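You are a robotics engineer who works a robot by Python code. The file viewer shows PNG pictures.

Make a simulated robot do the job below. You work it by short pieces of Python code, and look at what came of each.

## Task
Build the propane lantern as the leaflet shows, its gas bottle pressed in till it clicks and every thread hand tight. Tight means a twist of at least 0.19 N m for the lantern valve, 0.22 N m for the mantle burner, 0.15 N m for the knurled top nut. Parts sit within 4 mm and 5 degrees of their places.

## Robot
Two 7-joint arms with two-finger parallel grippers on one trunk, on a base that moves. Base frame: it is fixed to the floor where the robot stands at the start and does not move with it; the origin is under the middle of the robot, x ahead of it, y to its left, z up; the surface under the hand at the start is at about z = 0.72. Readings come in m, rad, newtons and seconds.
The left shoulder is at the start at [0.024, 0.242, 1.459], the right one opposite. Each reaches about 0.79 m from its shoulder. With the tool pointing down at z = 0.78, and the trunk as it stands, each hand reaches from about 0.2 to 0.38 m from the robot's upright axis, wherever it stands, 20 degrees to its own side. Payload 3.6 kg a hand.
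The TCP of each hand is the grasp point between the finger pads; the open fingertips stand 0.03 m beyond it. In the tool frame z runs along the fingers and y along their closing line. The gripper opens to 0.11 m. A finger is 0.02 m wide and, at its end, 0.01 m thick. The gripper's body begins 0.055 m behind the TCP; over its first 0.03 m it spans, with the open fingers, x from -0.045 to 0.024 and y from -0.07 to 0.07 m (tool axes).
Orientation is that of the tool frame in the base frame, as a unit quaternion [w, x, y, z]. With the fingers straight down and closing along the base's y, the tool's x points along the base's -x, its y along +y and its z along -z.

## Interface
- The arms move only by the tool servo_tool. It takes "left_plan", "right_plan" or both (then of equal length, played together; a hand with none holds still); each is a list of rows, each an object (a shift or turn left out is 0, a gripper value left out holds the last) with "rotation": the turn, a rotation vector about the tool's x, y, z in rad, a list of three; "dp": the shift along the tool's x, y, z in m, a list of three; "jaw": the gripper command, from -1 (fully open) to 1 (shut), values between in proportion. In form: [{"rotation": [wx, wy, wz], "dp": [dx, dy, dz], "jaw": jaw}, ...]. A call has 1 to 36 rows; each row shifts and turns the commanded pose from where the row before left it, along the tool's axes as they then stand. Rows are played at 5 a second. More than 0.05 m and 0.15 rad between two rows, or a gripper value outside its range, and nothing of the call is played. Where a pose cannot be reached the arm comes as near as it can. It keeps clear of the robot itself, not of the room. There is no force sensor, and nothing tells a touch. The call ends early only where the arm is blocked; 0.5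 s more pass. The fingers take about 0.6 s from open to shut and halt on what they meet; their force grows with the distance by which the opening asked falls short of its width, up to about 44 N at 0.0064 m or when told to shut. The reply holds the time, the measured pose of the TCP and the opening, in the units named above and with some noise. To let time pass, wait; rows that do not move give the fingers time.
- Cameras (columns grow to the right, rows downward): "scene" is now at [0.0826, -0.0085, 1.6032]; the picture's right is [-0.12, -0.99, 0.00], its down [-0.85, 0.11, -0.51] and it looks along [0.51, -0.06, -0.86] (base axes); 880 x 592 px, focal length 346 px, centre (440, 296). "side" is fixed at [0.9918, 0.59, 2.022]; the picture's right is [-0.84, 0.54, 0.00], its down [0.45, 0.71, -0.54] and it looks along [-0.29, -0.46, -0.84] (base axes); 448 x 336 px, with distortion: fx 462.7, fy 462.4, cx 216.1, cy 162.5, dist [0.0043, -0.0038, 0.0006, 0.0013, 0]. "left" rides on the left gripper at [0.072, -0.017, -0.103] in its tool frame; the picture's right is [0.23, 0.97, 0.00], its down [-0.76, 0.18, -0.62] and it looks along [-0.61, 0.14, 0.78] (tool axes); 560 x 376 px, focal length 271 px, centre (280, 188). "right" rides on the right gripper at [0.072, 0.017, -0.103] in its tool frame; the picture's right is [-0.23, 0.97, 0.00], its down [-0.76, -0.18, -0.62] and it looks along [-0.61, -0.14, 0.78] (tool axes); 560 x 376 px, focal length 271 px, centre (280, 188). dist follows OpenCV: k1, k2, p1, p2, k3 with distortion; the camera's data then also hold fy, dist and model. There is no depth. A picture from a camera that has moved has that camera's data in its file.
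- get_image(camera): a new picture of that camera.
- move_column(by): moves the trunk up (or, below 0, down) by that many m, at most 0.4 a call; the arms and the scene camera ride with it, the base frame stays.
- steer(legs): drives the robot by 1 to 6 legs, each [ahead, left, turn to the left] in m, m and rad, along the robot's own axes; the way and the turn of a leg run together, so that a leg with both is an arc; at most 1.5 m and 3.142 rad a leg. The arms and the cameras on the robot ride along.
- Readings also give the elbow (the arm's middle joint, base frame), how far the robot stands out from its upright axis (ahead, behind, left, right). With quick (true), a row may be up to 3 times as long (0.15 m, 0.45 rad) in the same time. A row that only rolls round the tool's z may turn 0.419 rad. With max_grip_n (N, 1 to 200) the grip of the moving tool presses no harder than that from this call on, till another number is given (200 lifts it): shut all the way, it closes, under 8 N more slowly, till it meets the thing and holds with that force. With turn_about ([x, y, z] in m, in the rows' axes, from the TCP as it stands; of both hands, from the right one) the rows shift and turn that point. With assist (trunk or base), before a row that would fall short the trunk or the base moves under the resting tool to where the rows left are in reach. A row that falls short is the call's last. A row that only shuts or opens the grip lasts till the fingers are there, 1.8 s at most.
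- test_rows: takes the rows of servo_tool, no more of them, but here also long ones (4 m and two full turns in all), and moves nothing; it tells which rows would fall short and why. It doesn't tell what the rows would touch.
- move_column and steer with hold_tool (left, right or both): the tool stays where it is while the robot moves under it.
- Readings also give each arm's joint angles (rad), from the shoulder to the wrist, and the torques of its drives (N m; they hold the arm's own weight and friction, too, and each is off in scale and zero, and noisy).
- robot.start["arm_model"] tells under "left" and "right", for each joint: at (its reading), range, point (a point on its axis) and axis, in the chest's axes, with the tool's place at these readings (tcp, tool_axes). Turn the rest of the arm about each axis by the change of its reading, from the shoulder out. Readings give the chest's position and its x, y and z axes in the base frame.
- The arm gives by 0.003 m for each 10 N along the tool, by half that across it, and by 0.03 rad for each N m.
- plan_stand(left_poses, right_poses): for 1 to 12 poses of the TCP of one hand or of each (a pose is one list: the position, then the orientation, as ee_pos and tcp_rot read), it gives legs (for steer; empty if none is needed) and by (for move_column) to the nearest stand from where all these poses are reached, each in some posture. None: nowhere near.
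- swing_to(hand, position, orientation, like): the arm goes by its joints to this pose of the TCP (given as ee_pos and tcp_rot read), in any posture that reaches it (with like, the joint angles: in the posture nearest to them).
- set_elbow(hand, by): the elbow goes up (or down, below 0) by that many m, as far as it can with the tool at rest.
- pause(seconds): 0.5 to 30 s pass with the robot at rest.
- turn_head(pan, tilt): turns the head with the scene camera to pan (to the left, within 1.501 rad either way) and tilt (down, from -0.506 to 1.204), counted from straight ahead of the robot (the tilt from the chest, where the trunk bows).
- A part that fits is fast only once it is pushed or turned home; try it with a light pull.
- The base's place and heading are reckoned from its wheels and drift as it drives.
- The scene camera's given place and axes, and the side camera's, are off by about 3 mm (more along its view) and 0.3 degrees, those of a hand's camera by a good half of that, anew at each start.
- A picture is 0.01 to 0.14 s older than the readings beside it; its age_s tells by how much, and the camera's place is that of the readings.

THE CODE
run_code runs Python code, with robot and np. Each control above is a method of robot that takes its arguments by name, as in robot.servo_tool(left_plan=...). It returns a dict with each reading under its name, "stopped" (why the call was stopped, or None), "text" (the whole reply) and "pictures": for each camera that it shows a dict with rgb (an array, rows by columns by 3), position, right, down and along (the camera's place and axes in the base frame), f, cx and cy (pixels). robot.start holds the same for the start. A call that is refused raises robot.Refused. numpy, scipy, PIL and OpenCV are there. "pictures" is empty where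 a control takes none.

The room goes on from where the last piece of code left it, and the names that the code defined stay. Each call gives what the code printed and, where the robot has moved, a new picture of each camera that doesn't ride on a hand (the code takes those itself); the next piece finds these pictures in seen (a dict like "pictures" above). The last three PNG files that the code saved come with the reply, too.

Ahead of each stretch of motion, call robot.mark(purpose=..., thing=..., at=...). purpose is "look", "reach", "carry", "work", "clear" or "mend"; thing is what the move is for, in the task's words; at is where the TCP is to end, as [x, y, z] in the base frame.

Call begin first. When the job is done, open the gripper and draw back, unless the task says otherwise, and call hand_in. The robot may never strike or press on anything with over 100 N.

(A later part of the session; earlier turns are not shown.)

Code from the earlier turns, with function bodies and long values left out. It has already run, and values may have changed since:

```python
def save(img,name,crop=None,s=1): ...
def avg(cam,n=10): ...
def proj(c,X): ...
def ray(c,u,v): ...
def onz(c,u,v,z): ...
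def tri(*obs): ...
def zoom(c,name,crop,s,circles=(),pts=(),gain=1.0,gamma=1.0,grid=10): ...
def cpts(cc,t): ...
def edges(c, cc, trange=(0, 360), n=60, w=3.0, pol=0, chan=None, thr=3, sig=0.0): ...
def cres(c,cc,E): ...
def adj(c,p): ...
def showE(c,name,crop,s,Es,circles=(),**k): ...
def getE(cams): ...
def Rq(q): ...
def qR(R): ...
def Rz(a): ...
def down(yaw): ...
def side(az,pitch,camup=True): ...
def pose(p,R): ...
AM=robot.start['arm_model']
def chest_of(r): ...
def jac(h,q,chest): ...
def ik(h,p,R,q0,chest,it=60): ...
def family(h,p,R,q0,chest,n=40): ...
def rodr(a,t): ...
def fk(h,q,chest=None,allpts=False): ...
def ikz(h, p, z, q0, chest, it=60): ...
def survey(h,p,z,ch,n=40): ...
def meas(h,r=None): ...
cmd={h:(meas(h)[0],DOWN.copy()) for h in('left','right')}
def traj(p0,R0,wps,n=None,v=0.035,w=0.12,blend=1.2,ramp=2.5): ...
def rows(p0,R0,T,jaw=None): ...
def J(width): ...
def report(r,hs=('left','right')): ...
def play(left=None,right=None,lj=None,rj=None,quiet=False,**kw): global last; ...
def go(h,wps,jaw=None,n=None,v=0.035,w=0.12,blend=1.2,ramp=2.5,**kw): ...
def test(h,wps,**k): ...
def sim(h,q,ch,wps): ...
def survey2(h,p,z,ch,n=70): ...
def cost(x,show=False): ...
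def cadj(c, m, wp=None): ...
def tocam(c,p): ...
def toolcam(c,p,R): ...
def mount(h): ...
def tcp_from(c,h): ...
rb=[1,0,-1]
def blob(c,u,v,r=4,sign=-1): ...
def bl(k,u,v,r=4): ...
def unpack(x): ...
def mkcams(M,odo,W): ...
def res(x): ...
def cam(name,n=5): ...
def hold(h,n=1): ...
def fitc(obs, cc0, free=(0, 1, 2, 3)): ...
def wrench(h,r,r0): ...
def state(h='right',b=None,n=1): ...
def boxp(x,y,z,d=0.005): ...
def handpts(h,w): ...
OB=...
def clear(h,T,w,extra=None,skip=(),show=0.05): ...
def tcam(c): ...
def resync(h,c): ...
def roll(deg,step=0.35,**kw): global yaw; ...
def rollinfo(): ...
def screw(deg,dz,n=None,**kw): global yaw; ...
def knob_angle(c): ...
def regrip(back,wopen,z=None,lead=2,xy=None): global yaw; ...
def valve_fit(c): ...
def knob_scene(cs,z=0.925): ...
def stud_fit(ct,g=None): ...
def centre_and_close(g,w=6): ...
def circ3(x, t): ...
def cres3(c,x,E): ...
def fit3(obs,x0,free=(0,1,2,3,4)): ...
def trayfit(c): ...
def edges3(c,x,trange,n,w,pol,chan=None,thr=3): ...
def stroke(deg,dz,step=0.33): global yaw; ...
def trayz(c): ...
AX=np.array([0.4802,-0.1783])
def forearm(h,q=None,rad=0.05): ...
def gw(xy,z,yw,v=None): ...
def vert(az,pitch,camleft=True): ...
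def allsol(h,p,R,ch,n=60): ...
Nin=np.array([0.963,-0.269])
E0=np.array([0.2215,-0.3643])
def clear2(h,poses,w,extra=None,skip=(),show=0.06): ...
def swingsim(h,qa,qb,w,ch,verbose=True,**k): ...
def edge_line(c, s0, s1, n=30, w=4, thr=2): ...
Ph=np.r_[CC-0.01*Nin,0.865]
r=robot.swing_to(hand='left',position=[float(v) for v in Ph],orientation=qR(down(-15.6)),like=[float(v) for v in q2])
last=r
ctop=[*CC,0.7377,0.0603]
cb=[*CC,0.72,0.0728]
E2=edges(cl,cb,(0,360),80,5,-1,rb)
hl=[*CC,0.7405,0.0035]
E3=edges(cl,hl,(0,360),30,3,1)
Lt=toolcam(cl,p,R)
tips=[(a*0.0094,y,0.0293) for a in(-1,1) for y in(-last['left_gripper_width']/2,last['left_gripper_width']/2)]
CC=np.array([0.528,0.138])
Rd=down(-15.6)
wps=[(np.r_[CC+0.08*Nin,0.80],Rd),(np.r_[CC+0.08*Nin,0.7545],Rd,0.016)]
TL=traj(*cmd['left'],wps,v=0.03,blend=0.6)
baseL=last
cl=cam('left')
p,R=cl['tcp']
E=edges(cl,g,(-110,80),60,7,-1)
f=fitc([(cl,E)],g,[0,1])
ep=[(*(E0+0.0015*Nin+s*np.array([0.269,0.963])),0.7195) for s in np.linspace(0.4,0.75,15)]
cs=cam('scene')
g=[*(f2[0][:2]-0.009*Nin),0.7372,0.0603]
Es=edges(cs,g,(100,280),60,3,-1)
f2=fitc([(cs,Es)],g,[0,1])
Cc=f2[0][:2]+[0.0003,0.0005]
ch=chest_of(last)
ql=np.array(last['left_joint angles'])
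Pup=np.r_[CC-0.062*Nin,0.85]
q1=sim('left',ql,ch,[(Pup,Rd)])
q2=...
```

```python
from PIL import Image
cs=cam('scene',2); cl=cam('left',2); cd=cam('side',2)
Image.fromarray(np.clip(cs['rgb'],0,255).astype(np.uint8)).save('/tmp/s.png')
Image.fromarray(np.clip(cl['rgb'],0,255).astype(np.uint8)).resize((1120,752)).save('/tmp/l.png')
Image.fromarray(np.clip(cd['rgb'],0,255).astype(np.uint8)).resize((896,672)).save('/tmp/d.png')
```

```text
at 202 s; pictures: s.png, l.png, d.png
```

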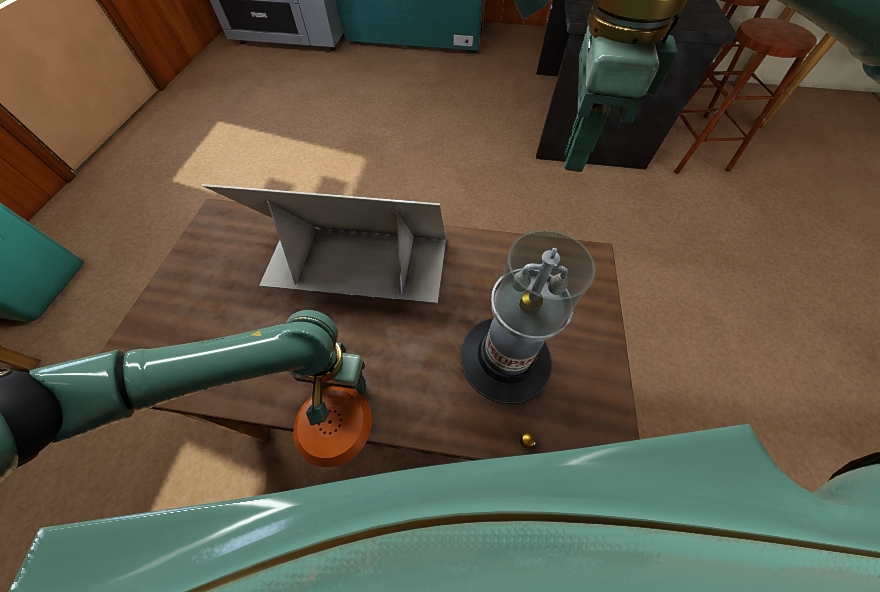

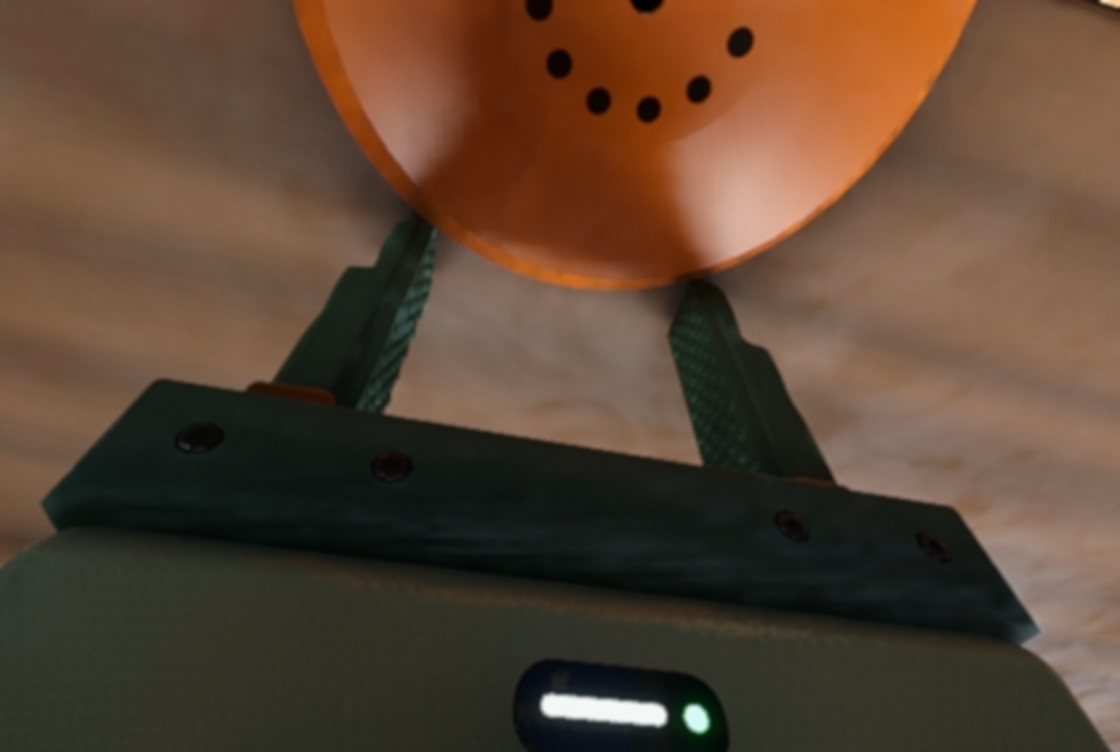

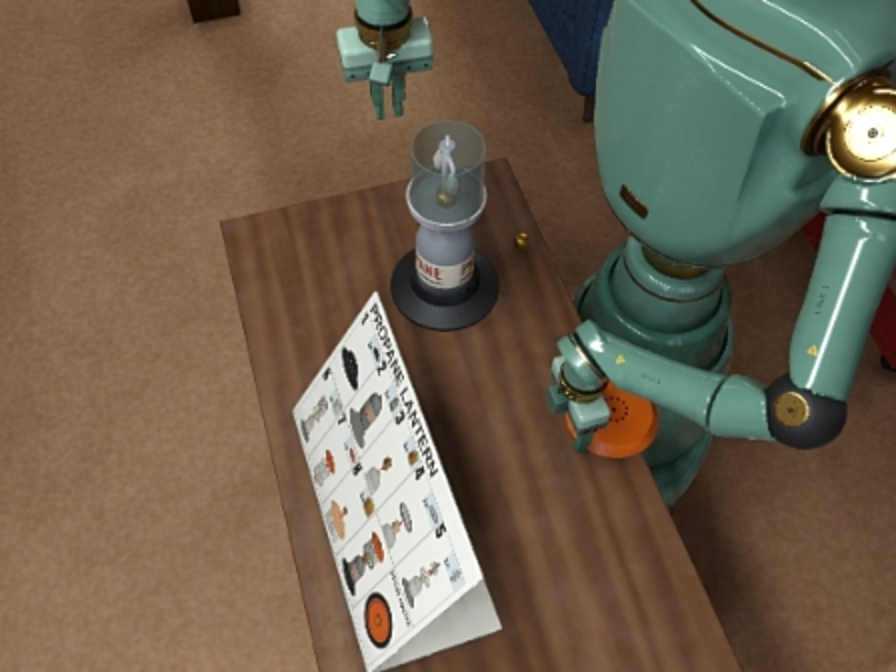

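```python
print(np.array(AM['left']['range']))
ch=chest_of(last); print(ch)
print([np.round(x,3) for x in fk('left',np.array(last['left_joint angles']),ch,True)[2]])
for az in(-30,-45,-60):
    for pitch in(0,-12,-24):
        R=vert(az,pitch,False); d=np.array([np.cos(np.radians(az)),np.sin(np.radians(az)),0])
        p=np.r_[Cc[:2],0.7286]-0.0663*d
        for back in(0,0.06):
            pp=p-back*R[:,2]
            q,e=ik('left',pp,R,[-0.12,0.98,-1.41,1.53,0.47,1.53,0.66],ch,100)
            pts=fk('left',q,ch,True)[2]
            print(az,pitch,back,'err',round(e,4),np.round(q,2),'el',np.round(pts[3],2),'wr',np.round(pts[5],2))
```

```text
[[-1.1519  2.9671]
 [-0.4014  2.5656]
 [-2.5656  2.5656]
 [ 0.0349  2.5133]
 [-2.8623  2.8623]
 [-2.8623  2.8623]
 [-3.002   3.002 ]]
(array([ 0.1522, -0.0002,  1.2616]), array([[ 0.9959,  0.0006,  0.091 ],
       [-0.0006,  1.    , -0.0001],
       [-0.091 ,  0.    ,  0.9959]]))
[array([0.171, 0.174, 1.256]), array([0.172, 0.242, 1.256]), array([0.225, 0.296, 1.201]), array([0.36 , 0.399, 1.061]), array([0.404, 0.33 , 1.009]), array([0.461, 0.156, 0.939]), array([0.461, 0.156, 0.884])]
-30 0 0 err 0.0 [-0.01  0.68 -1.39  1.18  0.54  1.49  0.74] el [0.15 0.41 1.  ] wr [0.17 0.3  0.73]
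-30 0 0.06 err 0.0 [-0.1   0.71 -1.39  1.13  0.44  1.65  0.71] el [0.13 0.42 1.  ] wr [0.12 0.33 0.73]
-30 -12 0 err 0.0 [ 0.01  0.51 -1.35  0.86  0.25  1.86  0.74] el [0.15 0.37 0.97] wr [0.18 0.3  0.69]
-30 -12 0.06 err 0.0 [-0.06  0.45 -1.35  0.64  0.09  2.11  0.69] el [0.13 0.35 0.97] wr [0.12 0.33 0.68]
-30 -24 0 err 0.0034 [ 0.09  0.18 -1.31  0.19 -0.19  2.51  0.6 ] el [0.18 0.27 0.94] wr [0.19 0.3  0.66]
-30 -24 0.06 err 0.0392 [-0.11  0.19 -0.15  0.33 -1.09  2.33  0.88] el [0.14 0.3  0.95] wr [0.15 0.34 0.66]
-45 0 0 err 0.0 [ 0.12  0.74 -1.48  1.1   0.34  1.47  0.96] el [0.18 0.43 1.01] wr [0.21 0.36 0.73]
-45 0 0.06 err 0.0 [ 0.04  0.78 -1.47  1.03  0.24  1.64  0.93] el [0.16 0.44 1.01] wr [0.17 0.4  0.73]
-45 -12 0 err 0.0 [ 0.12  0.55 -1.44  0.75  0.07  1.89  0.91] el [0.18 0.38 0.98] wr [0.22 0.35 0.69]
-45 -12 0.06 err 0.0 [ 0.07  0.45 -1.44  0.4  -0.13  2.25  0.82] el [0.17 0.35 0.96] wr [0.17 0.4  0.68]
-45 -24 0 err 0.0172 [ 0.04  0.25 -0.39  0.32 -1.11  2.32  0.97] el [0.18 0.31 0.95] wr [0.23 0.35 0.67]
-45 -24 0.06 err 0.0502 [-0.02  0.32 -0.32  0.33 -1.12  2.33  1.  ] el [0.17 0.33 0.96] wr [0.2  0.4  0.68]
-60 0 0 err 0.0 [ 0.27  0.75 -1.57  0.97  0.09  1.54  1.16] el [0.22 0.43 1.01] wr [0.27 0.4  0.73]
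-60 0 0.06 err 0.0 [ 0.2   0.78 -1.55  0.85 -0.02  1.74  1.11] el [0.2  0.44 1.02] wr [0.24 0.45 0.73]
-60 -12 0 err 0.0 [ 0.25  0.51 -1.53  0.52 -0.19  2.07  1.02] el [0.22 0.37 0.97] wr [0.27 0.39 0.69]
-60 -12 0.06 err 0.0178 [ 0.07  0.45 -0.59  0.35 -1.1   2.24  1.13] el [0.19 0.36 0.97] wr [0.24 0.45 0.7 ]
-60 -24 0 err 0.0335 [ 0.15  0.34 -0.57  0.32 -1.15  2.35  1.06] el [0.21 0.33 0.96] wr [0.28 0.39 0.68]
-60 -24 0.06 err 0.0705 [ 0.12  0.41 -0.52  0.31 -1.17  2.37  1.07] el [0.21 0.35 0.96] wr [0.27 0.44 0.69]
at 202 s; pictures: none, as the robot has not moved
```

```python
q0=np.array(last['left_joint angles']); ch=chest_of(last)
def hdir(az): return np.array([np.cos(np.radians(az)),np.sin(np.radians(az)),0])
def simq(h,q,ch,wps):
    p,R=fk(h,q,ch); Q=[]
    for p1,R1 in traj(p,R,wps):
        q,e=ik(h,p1,R1,q,ch,30); Q.append(np.r_[q,e])
    return np.array(Q)
for az,pitch in((-35,-12),):
  for st in([0.45,0.17,0.88],[0.40,0.21,0.87],[0.36,0.25,0.86],[0.36,0.25,0.90]):
    Q=simq('left',q0,ch,[([0.467,0.155,0.80],Rd),(st,Rd)]); qa=Q[-1,:7]
    for rr,z in((0.14,0.74),(0.14,0.80),(0.16,0.80),(0.14,0.85)):
        R=vert(az,pitch,False); p=np.r_[Cc[:2],z]-rr*hdir(az)
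        qb,e=ik('left',p,R,[-0.12,0.98,-1.41,1.53,0.47,1.53,0.66],ch,100)
        print('==',st,rr,z,np.round(qa,2),np.round(qb,2),round(e,4))
        swingsim('left',qa,qb,0.05,ch,False)
```

```text
== [0.45, 0.17, 0.88] 0.14 0.74 [ 1.08  0.79 -1.58  2.13  1.53 -1.73  1.64] [-0.07  0.62 -1.36  0.85  0.08  2.03  0.71] 0.0
dev 0.159 sink 0.02 len 0.436
left 21 poses; clearance {'cap': (-0.0107, 11), 'table': (-0.0466, 13)}
== [0.45, 0.17, 0.88] 0.14 0.8 [ 1.08  0.79 -1.58  2.13  1.53 -1.73  1.64] [-0.12  0.86 -1.36  1.31  0.21  1.84  0.64] 0.0
dev 0.132 sink 0.033 len 0.37
left 21 poses; clearance {'cap': (-0.0107, 13), 'table': (-0.0044, 14)}
== [0.45, 0.17, 0.88] 0.16 0.8 [ 1.08  0.79 -1.58  2.13  1.53 -1.73  1.64] [-0.15  0.86 -1.36  1.28  0.16  1.9   0.62] 0.0
dev 0.134 sink 0.038 len 0.389
left 21 poses; clearance {'cap': (-0.0107, 15), 'table': (-0.0063, 13)}
== [0.45, 0.17, 0.88] 0.14 0.85 [ 1.08  0.79 -1.58  2.13  1.53 -1.73  1.64] [-0.15  1.01 -1.37  1.58  0.27  1.75  0.58] 0.0
dev 0.121 sink 0.055 len 0.341
left 21 poses; clearance {'cap': (0.005, 13), 'table': (0.0301, 10)}
== [0.4, 0.21, 0.87] 0.14 0.74 [ 0.99  0.97 -1.61  2.29  1.39 -1.67  1.62] [-0.07  0.62 -1.36  0.85  0.08  2.03  0.71] 0.0
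dev 0.161 sink 0.016 len 0.391
left 21 poses; clearance {'cap': (-0.0107, 14), 'table': (-0.0371, 13)}
== [0.4, 0.21, 0.87] 0.14 0.8 [ 0.99  0.97 -1.61  2.29  1.39 -1.67  1.62] [-0.12  0.86 -1.36  1.31  0.21  1.84  0.64] 0.0
dev 0.134 sink 0.027 len 0.327
left 21 poses; clearance {'cap': (-0.0103, 12), 'table': (0.0063, 13)}
== [0.4, 0.21, 0.87] 0.16 0.8 [ 0.99  0.97 -1.61  2.29  1.39 -1.67  1.62] [-0.15  0.86 -1.36  1.28  0.16  1.9   0.62] 0.0
dev 0.134 sink 0.031 len 0.343
left 21 poses; clearance {'cap': (-0.0107, 13), 'table': (0.0042, 11)}
== [0.4, 0.21, 0.87] 0.14 0.85 [ 0.99  0.97 -1.61  2.29  1.39 -1.67  1.62] [-0.15  1.01 -1.37  1.58  0.27  1.75  0.58] 0.0
dev 0.121 sink 0.048 len 0.301
left 21 poses; clearance {'cap': (0.0157, 8), 'table': (0.036, 9)}
== [0.36, 0.25, 0.86] 0.14 0.74 [ 0.89  1.14 -1.64  2.38  1.23 -1.56  1.55] [-0.07  0.62 -1.36  0.85  0.08  2.03  0.71] 0.0
dev 0.154 sink 0.014 len 0.345
left 21 poses; clearance {'cap': (-0.0107, 11), 'table': (-0.0369, 12)}
== [0.36, 0.25, 0.86] 0.14 0.8 [ 0.89  1.14 -1.64  2.38  1.23 -1.56  1.55] [-0.12  0.86 -1.36  1.31  0.21  1.84  0.64] 0.0
dev 0.134 sink 0.025 len 0.289
left 21 poses; clearance {'cap': (-0.0106, 11), 'table': (0.0088, 10)}
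== [0.36, 0.25, 0.86] 0.16 0.8 [ 0.89  1.14 -1.64  2.38  1.23 -1.56  1.55] [-0.15  0.86 -1.36  1.28  0.16  1.9   0.62] 0.0
dev 0.135 sink 0.029 len 0.301
left 21 poses; clearance {'cap': (-0.0107, 10), 'table': (0.0054, 10)}
== [0.36, 0.25, 0.86] 0.14 0.85 [ 0.89  1.14 -1.64  2.38  1.23 -1.56  1.55] [-0.15  1.01 -1.37  1.58  0.27  1.75  0.58] 0.0
dev 0.125 sink 0.047 len 0.274
left 21 poses; clearance {'cap': (0.0148, 8), 'table': (0.0384, 8)}
== [0.36, 0.25, 0.9] 0.14 0.74 [ 0.98  1.18 -1.62  2.48  1.37 -1.65  1.6 ] [-0.07  0.62 -1.36  0.85  0.08  2.03  0.71] 0.0
dev 0.168 sink 0.006 len 0.391
left 21 poses; clearance {'cap': (-0.0107, 11), 'table': (-0.0255, 14)}
== [0.36, 0.25, 0.9] 0.14 0.8 [ 0.98  1.18 -1.62  2.48  1.37 -1.65  1.6 ] [-0.12  0.86 -1.36  1.31  0.21  1.84  0.64] 0.0
dev 0.144 sink 0.011 len 0.32
left 21 poses; clearance {'cap': (-0.0023, 13), 'table': (0.0225, 14)}
== [0.36, 0.25, 0.9] 0.16 0.8 [ 0.98  1.18 -1.62  2.48  1.37 -1.65  1.6 ] [-0.15  0.86 -1.36  1.28  0.16  1.9   0.62] 0.0
dev 0.147 sink 0.015 len 0.333
left 21 poses; clearance {'cap': (-0.0002, 12), 'table': (0.0224, 12)}
== [0.36, 0.25, 0.9] 0.14 0.85 [ 0.98  1.18 -1.62  2.48  1.37 -1.65  1.6 ] [-0.15  1.01 -1.37  1.58  0.27  1.75  0.58] 0.0
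dev 0.133 sink 0.026 len 0.286
left 21 poses; clearance {'cap': (0.0354, 14), 'table': (0.0583, 10)}
at 202 s; pictures: none, as the robot has not moved
```

```python
az,pitch=-35,-12
for st in([0.45,0.18,0.93],[0.42,0.22,0.93],[0.42,0.25,0.93],[0.45,0.18,0.96]):
    Q=simq('left',q0,ch,[([0.467,0.155,0.80],Rd),(st,Rd)]); qa=Q[-1,:7]
    for rr,z,pt in((0.15,0.84,-6),(0.15,0.86,0),(0.15,0.86,-12)):
        R=vert(az,pt,False); p=np.r_[Cc[:2],z]-rr*hdir(az)
        qb,e=ik('left',p,R,[-0.12,0.98,-1.41,1.53,0.47,1.53,0.66],ch,100)
        print('==',st,rr,z,pt,np.round(qa,2),np.round(qb,2),round(e,4))
        swingsim('left',qa,qb,0.05,ch,False)
print('carry')
R=vert(az,-12,False); p=np.r_[Cc[:2],0.7286]-0.069*hdir(az)
qg,e=ik('left',p,R,[0.01,0.51,-1.35,0.86,0.25,1.86,0.74],ch,100)
for azend in(-75,-90,-105):
    pe=np.r_[AX[:2],1.11]-0.069*hdir(azend)
    wps=[(p+[0.005,0,0.07],R),([0.40,0.17,0.98],vert((az+azend)/2,-22,False)),([0.44,0.05,1.11],vert(azend,-25,False)),(pe,vert(azend,-20,False)),(pe-[0,0,0.045],vert(azend,-19,False))]
    Q=simq('left',qg,ch,wps); print(azend,'min q6',Q[:,5].min().round(2),'err',Q[:,7].max().round(4)); print(np.round(Q[::4],2)); print(np.round(Q[-1],2),fk('left',Q[-1,:7],ch,True)[2][[3,5]])
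```

```text
== [0.45, 0.18, 0.93] 0.15 0.84 -6 [ 1.19  0.85 -1.55  2.23  1.69 -1.81  1.69] [-0.17  1.05 -1.39  1.61  0.36  1.66  0.59] 0.0
dev 0.134 sink 0.033 len 0.369
left 21 poses; clearance {'cap': (0.0124, 14), 'table': (0.0375, 14)}
== [0.45, 0.18, 0.93] 0.15 0.86 0 [ 1.19  0.85 -1.55  2.23  1.69 -1.81  1.69] [-0.19  1.16 -1.4   1.79  0.5   1.52  0.56] 0.0
dev 0.128 sink 0.038 len 0.345
left 21 poses; clearance {'cap': (0.0337, 14), 'table': (0.0583, 12)}
== [0.45, 0.18, 0.93] 0.15 0.86 -12 [ 1.19  0.85 -1.55  2.23  1.69 -1.81  1.69] [-0.18  1.04 -1.37  1.62  0.26  1.77  0.56] 0.0
dev 0.134 sink 0.04 len 0.37
left 21 poses; clearance {'cap': (0.0206, 14), 'table': (0.0485, 14)}
== [0.42, 0.22, 0.93] 0.15 0.84 -6 [ 1.15  1.03 -1.56  2.36  1.63 -1.76  1.63] [-0.17  1.05 -1.39  1.61  0.36  1.66  0.59] 0.0
dev 0.135 sink 0.025 len 0.338
left 21 poses; clearance {'cap': (0.023, 14), 'table': (0.0491, 14)}
== [0.42, 0.22, 0.93] 0.15 0.86 0 [ 1.15  1.03 -1.56  2.36  1.63 -1.76  1.63] [-0.19  1.16 -1.4   1.79  0.5   1.52  0.56] 0.0
dev 0.126 sink 0.029 len 0.313
left 21 poses; clearance {'cap': (0.0457, 12)}
== [0.42, 0.22, 0.93] 0.15 0.86 -12 [ 1.15  1.03 -1.56  2.36  1.63 -1.76  1.63] [-0.18  1.04 -1.37  1.62  0.26  1.77  0.56] 0.0
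dev 0.136 sink 0.031 len 0.34
left 21 poses; clearance {'cap': (0.0301, 14), 'table': (0.059, 14)}
== [0.42, 0.25, 0.93] 0.15 0.84 -6 [ 1.13  1.13 -1.54  2.36  1.61 -1.71  1.51] [-0.17  1.05 -1.39  1.61  0.36  1.66  0.59] 0.0
dev 0.133 sink 0.024 len 0.327
left 21 poses; clearance {'cap': (0.0281, 13), 'table': (0.0514, 12)}
== [0.42, 0.25, 0.93] 0.15 0.86 0 [ 1.13  1.13 -1.54  2.36  1.61 -1.71  1.51] [-0.19  1.16 -1.4   1.79  0.5   1.52  0.56] 0.0
dev 0.123 sink 0.029 len 0.301
left 21 poses; clearance {'cap': (0.0446, 12)}
== [0.42, 0.25, 0.93] 0.15 0.86 -12 [ 1.13  1.13 -1.54  2.36  1.61 -1.71  1.51] [-0.18  1.04 -1.37  1.62  0.26  1.77  0.56] 0.0
dev 0.136 sink 0.032 len 0.33
left 21 poses; clearance {'cap': (0.0326, 13)}
== [0.45, 0.18, 0.96] 0.15 0.84 -6 [ 1.27  0.87 -1.54  2.28  1.79 -1.86  1.74] [-0.17  1.05 -1.39  1.61  0.36  1.66  0.59] 0.0
dev 0.143 sink 0.025 len 0.394
left 21 poses; clearance {'cap': (0.016, 15), 'table': (0.0421, 14)}
== [0.45, 0.18, 0.96] 0.15 0.86 0 [ 1.27  0.87 -1.54  2.28  1.79 -1.86  1.74] [-0.19  1.16 -1.4   1.79  0.5   1.52  0.56] 0.0
dev 0.133 sink 0.029 len 0.365
left 21 poses; clearance {'cap': (0.0385, 14)}
== [0.45, 0.18, 0.96] 0.15 0.86 -12 [ 1.27  0.87 -1.54  2.28  1.79 -1.86  1.74] [-0.18  1.04 -1.37  1.62  0.26  1.77  0.56] 0.0
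dev 0.143 sink 0.03 len 0.394
left 21 poses; clearance {'cap': (0.0254, 15), 'table': (0.0528, 14)}
carry
-75 min q6 0.27 err 0.0
[[ 0.04  0.57 -1.39  0.89  0.22  1.84  0.79  0.  ]
 [ 0.07  0.92 -1.39  1.58  0.36  1.5   0.77  0.  ]
 [ 0.29  1.11 -1.41  1.98  0.4   1.22  0.99  0.  ]
 [ 0.58  1.04 -1.4   2.19  0.51  0.82  1.29  0.  ]
 [ 0.7   0.69 -1.33  2.15  0.77  0.41  1.33  0.  ]
 [ 0.68  0.42 -1.36  1.92  0.79  0.32  1.27  0.  ]]
[ 0.68  0.42 -1.37  1.91  0.78  0.34  1.27  0.  ] [[0.3411 0.3414 1.0122]
 [0.4158 0.0619 1.0031]]
-90 min q6 0.56 err 0.0
[[ 0.04  0.57 -1.39  0.89  0.22  1.84  0.79  0.  ]
 [ 0.09  0.93 -1.4   1.58  0.34  1.5   0.81  0.  ]
 [ 0.38  1.12 -1.45  1.94  0.28  1.23  1.15  0.  ]
 [ 0.75  1.03 -1.49  2.1   0.24  0.93  1.64  0.  ]
 [ 0.95  0.69 -1.5   2.    0.33  0.65  1.86  0.  ]
 [ 0.96  0.43 -1.54  1.75  0.32  0.6   1.85  0.  ]]
[ 0.95  0.42 -1.54  1.73  0.32  0.61  1.85  0.  ] [[0.3978 0.3412 1.0636]
 [0.4802 0.0704 1.0031]]
-105 min q6 0.92 err 0.0
[[ 0.04  0.57 -1.39  0.89  0.22  1.84  0.79  0.  ]
 [ 0.12  0.94 -1.42  1.57  0.31  1.49  0.85  0.  ]
 [ 0.47  1.12 -1.5   1.9   0.15  1.25  1.31  0.  ]
 [ 0.89  0.97 -1.55  1.98 -0.01  1.1   1.9   0.  ]
 [ 1.09  0.6  -1.57  1.79  0.01  0.96  2.14  0.  ]
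 [ 1.1   0.33 -1.61  1.49 -0.02  0.97  2.15  0.  ]]
[ 1.09  0.32 -1.61  1.47 -0.02  0.98  2.14  0.  ] [[0.4283 0.3121 1.0909]
 [0.5445 0.0619 1.0031]]
at 202 s; pictures: none, as the robot has not moved
```

```python
az=-35
pg=np.r_[Cc[:2],0.7286]-0.069*hdir(az)
robot.mark(purpose='reach',thing='orange cap',at=[float(x) for x in pg])
T=traj(*cmd['left'],[([0.468,0.1548,0.775],Rd,0.02),([0.462,0.162,0.82],Rd),([0.42,0.22,0.93],Rd)],v=0.04,blend=0.8)
print(len(T),np.round([t[0] for t in T[:5]],4))
r=play(left=T,lj={4:J(0.045)})
ch=chest_of(last); qa=np.array(last['left_joint angles'])
Rs=vert(az,0,False); ps=np.r_[Cc[:2],0.865]-0.15*hdir(az)
qb,e=ik('left',ps,Rs,[-0.19,1.16,-1.4,1.79,0.5,1.52,0.56],ch,100); print(qb,e)
swingsim('left',qa,qb,0.05,ch,True)
```

```text
9 [[0.4623 0.1565 0.7581]
 [0.4642 0.1564 0.7695]
 [0.4641 0.159  0.7936]
 [0.4588 0.1666 0.8226]
 [0.4497 0.179  0.8515]]
t 204.2 stopped None
  left [0.4194 0.2179 0.9313] err mm [-0.6 -2.1  1.3] rot deg [-0.34  0.05  0.09] w 0.0446
    q [1.126, 1.023, -1.55, 2.356, 1.607, -1.756, 1.628] tq [9.0, 3.03, 5.51, 3.2, 0.25, -0.01, 0.06] el [0.3328, 0.4943, 1.1621]
[-0.1888  1.1739 -1.3986  1.8159  0.5017  1.5138  0.5555] 1.7749916536985973e-07
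dev 0.125 sink 0.031 len 0.307
    [0.4179 0.2187 0.9259] [-0.0005 -0.0048 -1.    ]
    [0.3859 0.1599 0.8708] [-0.0708 -0.4275 -0.9012]
    [0.3736 0.1297 0.8426] [ 0.0886 -0.7252 -0.6827]
    [0.3594 0.1403 0.8337] [ 0.3556 -0.8312 -0.4272]
    [0.3263 0.1875 0.8422] [ 0.6168 -0.7652 -0.1841]
    [0.2713 0.2619 0.865 ] [ 0.8192 -0.5736  0.    ]
left 21 poses; clearance {'cap': (0.048, 11)}
at 204 s; pictures: scene, side
```

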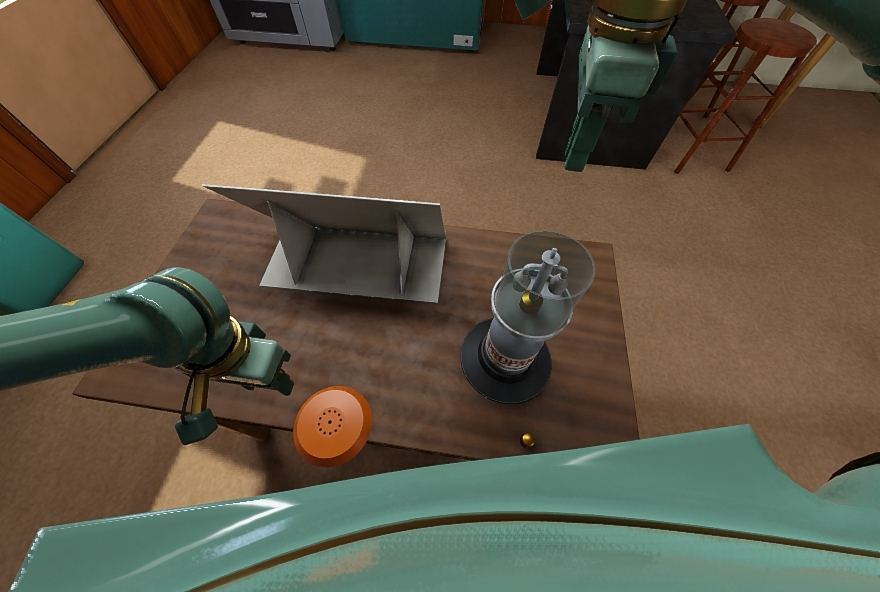

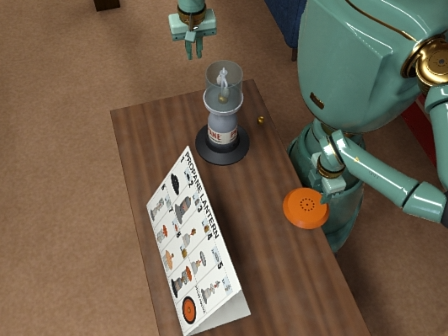

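```python
cl0=cam('left',4); cs0=cam('scene',4)
circs=[(Cc[0],Cc[1],0.7195+0.018,0.0603),(Cc[0],Cc[1],0.7205,0.0728)]
zoom(cl0,'/tmp/l.png',(0,0,560,376),2,circs,[np.r_[Cc[:2],0.7405]],grid=50)
r=robot.swing_to(hand='left',position=[float(x) for x in ps],orientation=[float(x) for x in qR(Rs)],like=[float(x) for x in qb]); last=r; cmd['left']=(ps.copy(),Rs.copy()); report(r,['left'])
cl1=cam('left',4)
zoom(cl1,'/tmp/l1.png',(0,0,560,376),2,circs,[np.r_[Cc[:2],0.7405]],grid=50)
```

```text
t 208.1 stopped None
  left [0.2715 0.2614 0.8643] err mm [ 0.2 -0.5 -0.7] rot deg [ 0.07 -0.14 -0.28] w 0.0446
    q [-0.213, 1.157, -1.365, 1.791, 0.485, 1.508, 0.574] tq [-2.19, 8.95, 0.73, 3.63, -0.39, 0.6, 0.02] el [0.1308, 0.5134, 1.1089]
at 208 s; pictures: scene, side, l.png, l1.png
```

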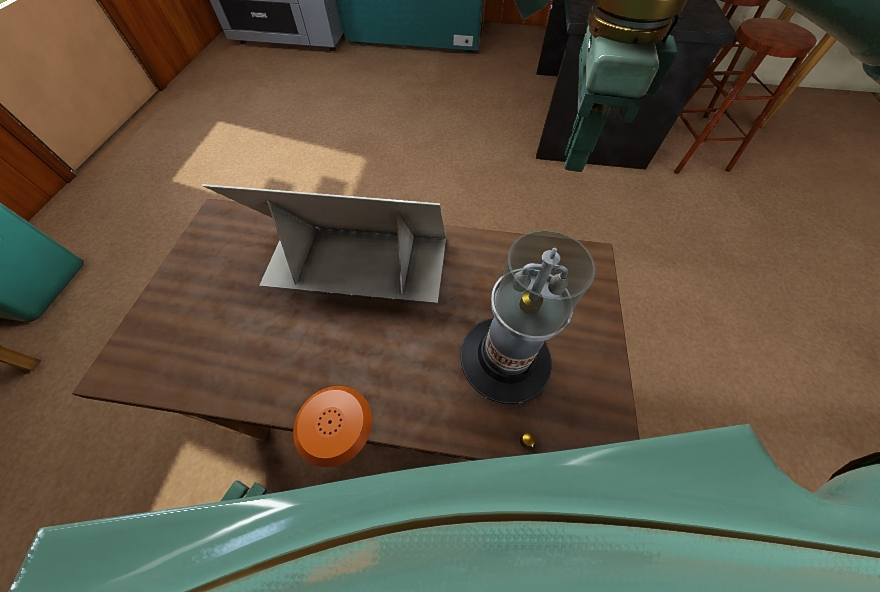

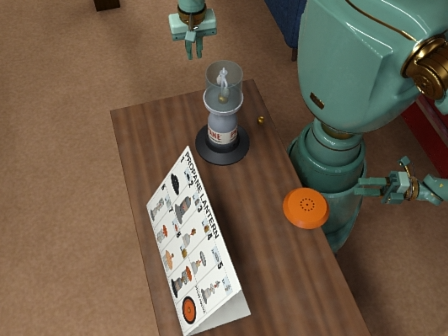

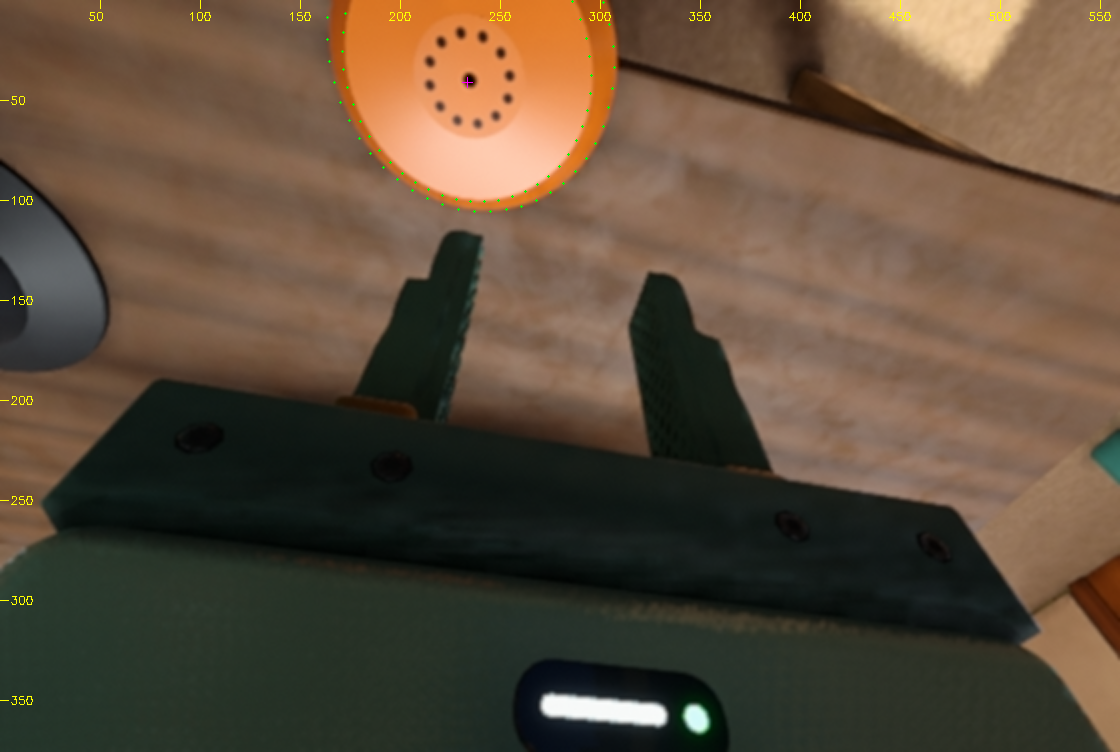

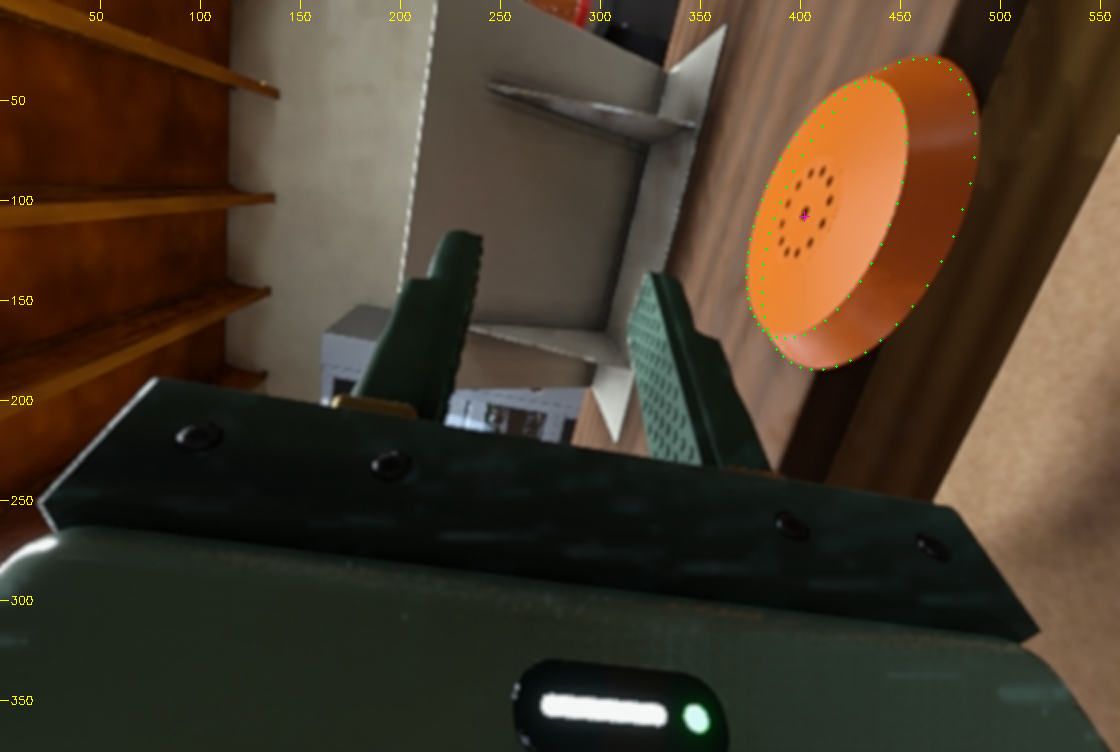

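```python
Rg=vert(az,-12,False); pg=np.r_[Cc[:2],0.7276]-0.0702*hdir(az); ppre=pg-0.05*Rg[:,2]
T=traj(*cmd['left'],[(np.r_[Cc[:2],0.745]-0.135*hdir(az),Rg),(ppre,Rg,0.02)],v=0.035,blend=0.8)
clear2('left',T,0.045)
print(robot.test_rows(left_plan=rows(*cmd['left'],T+[(pg,Rg)]))['text'][:400])
r=play(left=T,lj={1:J(0.04)})
cl2=cam('left',5); print(cl2['tcp'][0],cl2['position'])
zoom(cl2,'/tmp/l1.png',(0,0,560,376),2,circs,[np.r_[Cc[:2],0.7405]],grid=50,gamma=0.8)
zoom(cl2,'/tmp/l2.png',(220,0,400,230),5,circs,[np.r_[Cc[:2],0.7405]],grid=20,gamma=0.7)
```

```text
left 8 poses; clearance {'cap': (0.02, 5), 'table': (0.054, 7)}
every row is in reach
t 210.3 stopped None
  left [0.2975 0.2451 0.7168] err mm [ 0.9  0.9 -0.4] rot deg [-0.19  0.03  0.12] w 0.0404
    q [-0.017, 0.429, -1.328, 0.527, -0.007, 2.135, 0.773] tq [-0.88, 5.04, 0.88, 0.6, 0.09, 0.71, 0.08] el [0.1461, 0.345, 0.9627]
[0.297  0.2447 0.7154] [0.1677 0.2461 0.7095]
at 210 s; pictures: scene, side, l1.png, l2.png
```

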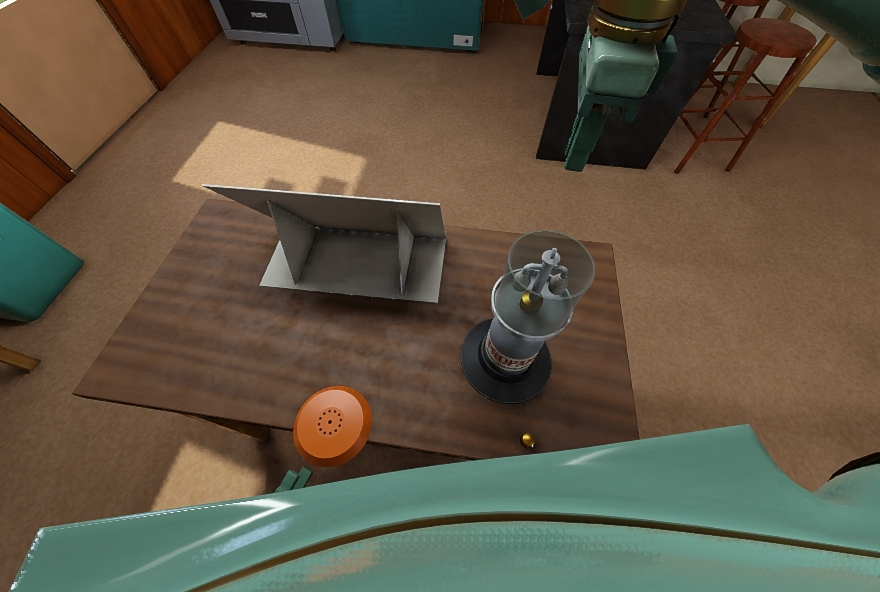

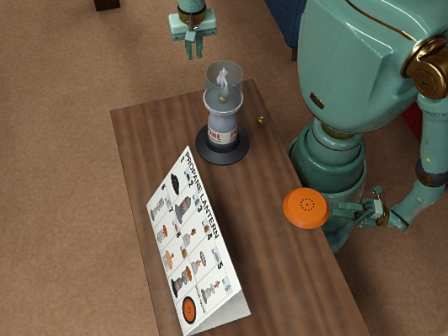

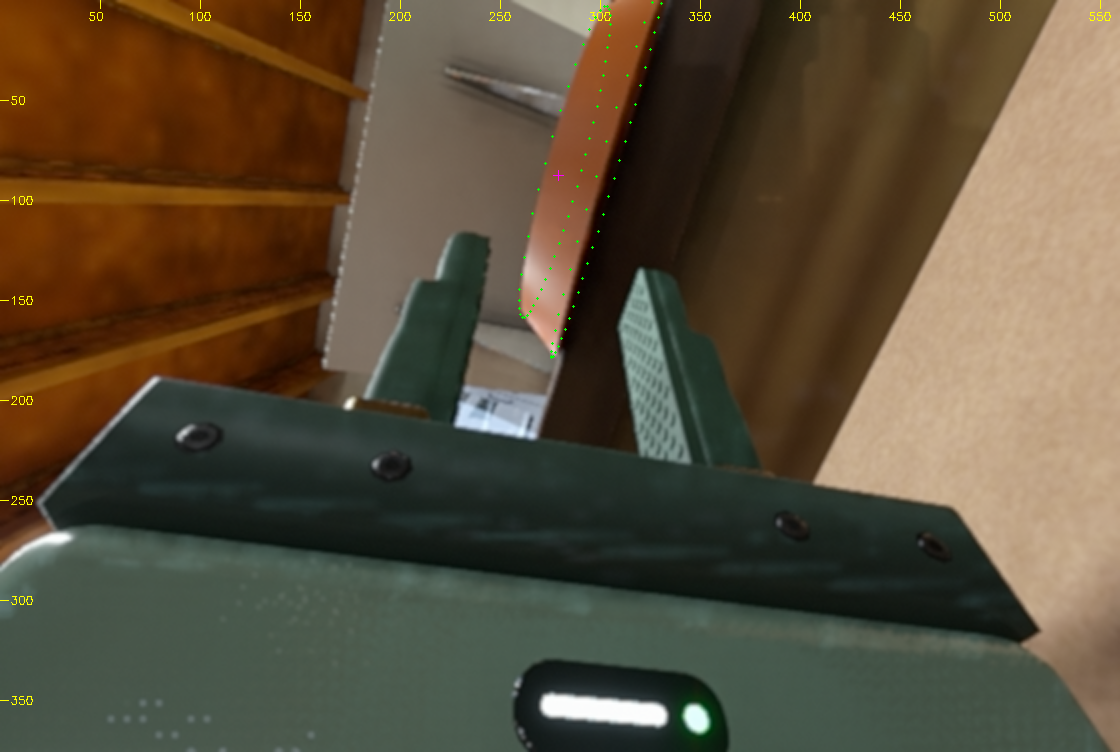

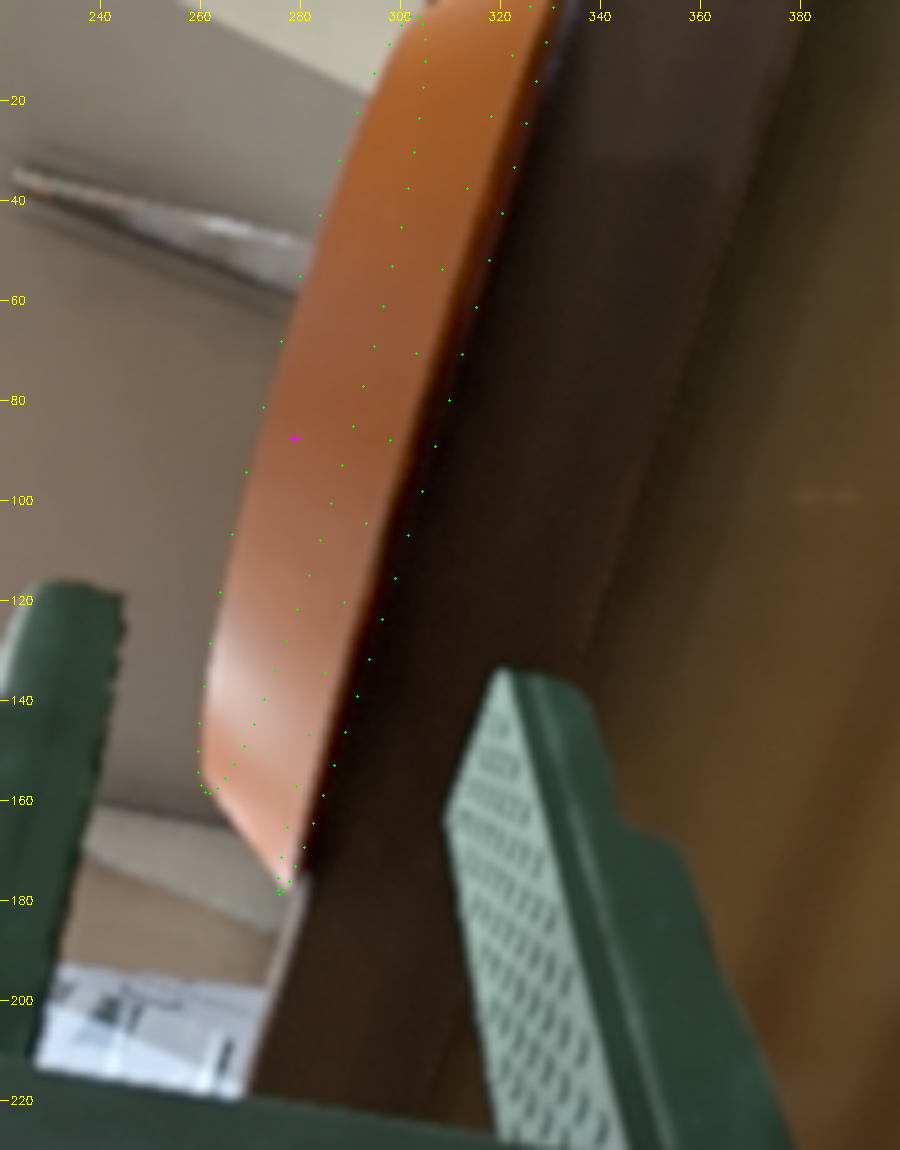

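```python
r=go('left',[(pg,Rg)],v=0.014,ramp=2)
base=last
cl3=cam('left',3); print(cl3['tcp'][0],pg)
r=play(left=hold('left',1),lj=1.0,max_grip_n=8)
cl4=cam('left',5); print(cl4['tcp'][0],np.round(wrench('left',last,base),2))
a=zoom(cl3,None,(200,0,380,230),4,circs,grid=20,gamma=0.7); b=zoom(cl4,None,(200,0,380,230),4,circs,grid=20,gamma=0.7)
Image.fromarray(np.hstack([a,b])).save('/tmp/l2.png')
```

```text
t 211.8 stopped None
  left [0.3365 0.2161 0.7276] err mm [-0.1 -0.   0. ] rot deg [-0.05  0.1   0.12] w 0.0404
    q [0.017, 0.494, -1.307, 0.763, 0.126, 1.876, 0.834] tq [0.44, 4.51, 1.2, 1.78, -0.02, 0.76, 0.07] el [0.1581, 0.3657, 0.9677]
[0.3351 0.2162 0.7273] [0.3366 0.2161 0.7276]
t 214.0 stopped None
  left [0.3369 0.2149 0.7281] err mm [ 0.3 -1.2  0.5] rot deg [-0.2   0.21  0.14] w 0.0165
    q [0.016, 0.497, -1.306, 0.773, 0.129, 1.871, 0.836] tq [-0.39, 4.38, 1.29, 1.57, -0.04, 0.6, -0.02] el [0.1569, 0.3637, 0.9702]
[0.336  0.216  0.7284] [ 0.96  0.23  0.99 -0.04  0.05 -0.14]
at 214 s; pictures: scene, side, l2.png
```

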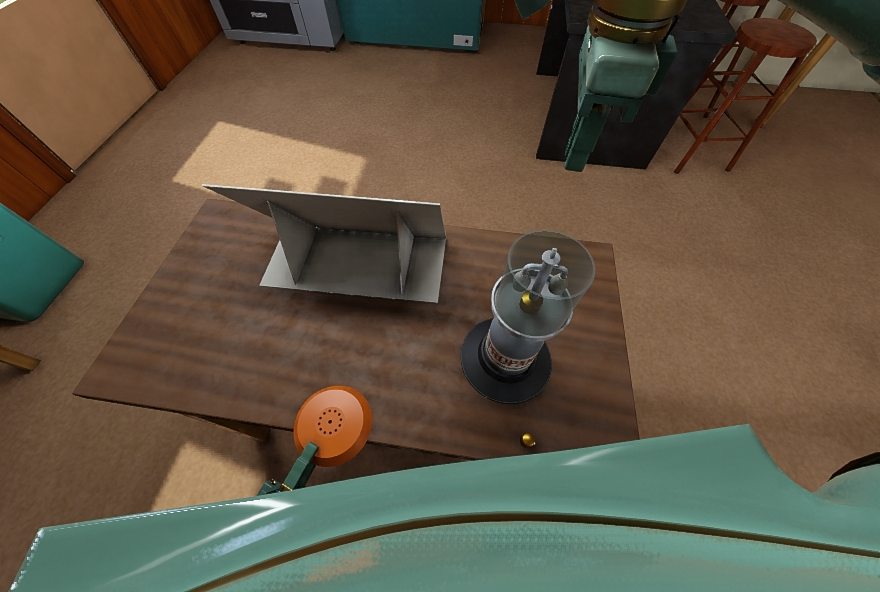

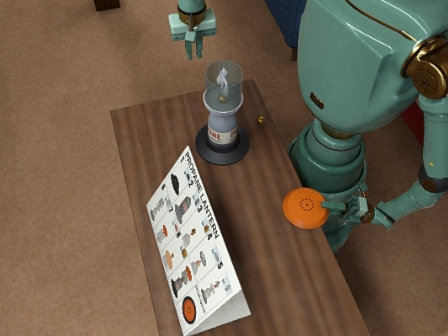

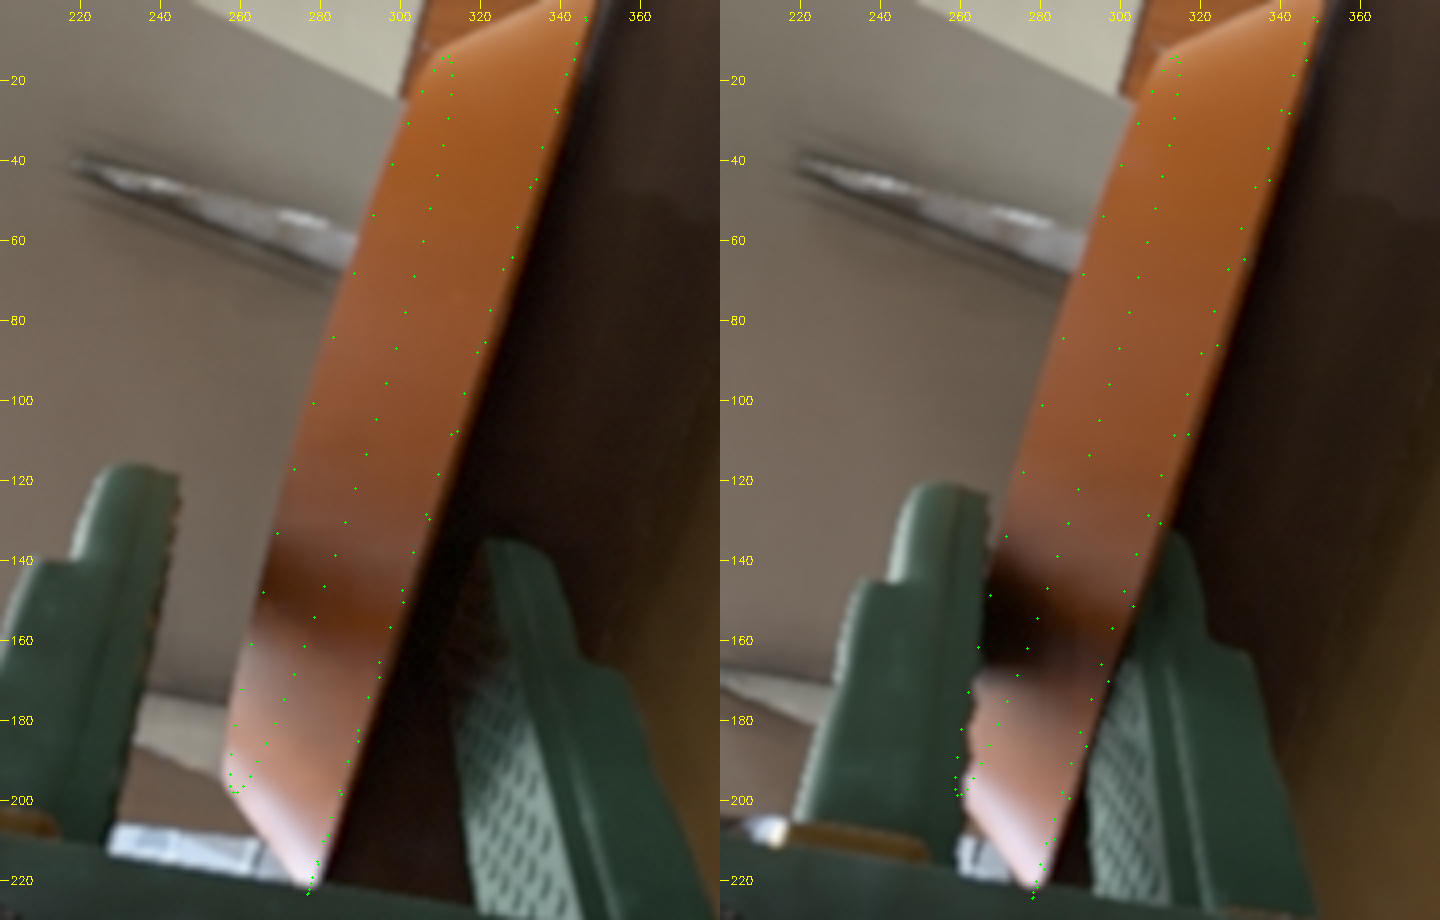

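```python
robot.mark(purpose='carry',thing='orange cap',at=[float(x) for x in np.r_[AX[:2],1.06]-0.07*hdir(-100)])
d=hdir(az)
r=go('left',[(pg+0.003*d+[0,0,0.02],Rg),(pg+0.009*d+[0,0,0.041],Rg),(pg+0.022*d+[0,0,0.062],Rg)],v=0.007,ramp=2,blend=0.8)
cl5=cam('left',5); print(cl5['tcp'][0],np.round(wrench('left',last,base),2))
zoom(cl5,'/tmp/l1.png',(0,0,560,376),2,grid=50,gamma=0.7)
```

```text
t 216.7 stopped None
  left [0.3544 0.2026 0.7897] err mm [-0.3 -0.9  0.1] rot deg [-0.16  0.01 -0.24] w 0.0116
    q [0.007, 0.733, -1.321, 1.281, 0.33, 1.588, 0.773] tq [0.7, 6.45, 1.94, 3.85, -0.22, 0.84, 0.01] el [0.1571, 0.4284, 1.0055]
[0.3543 0.2025 0.7887] [ 0.44 -1.49 -9.59 -0.8  -0.93  0.26]
at 217 s; pictures: scene, side, l1.png
```

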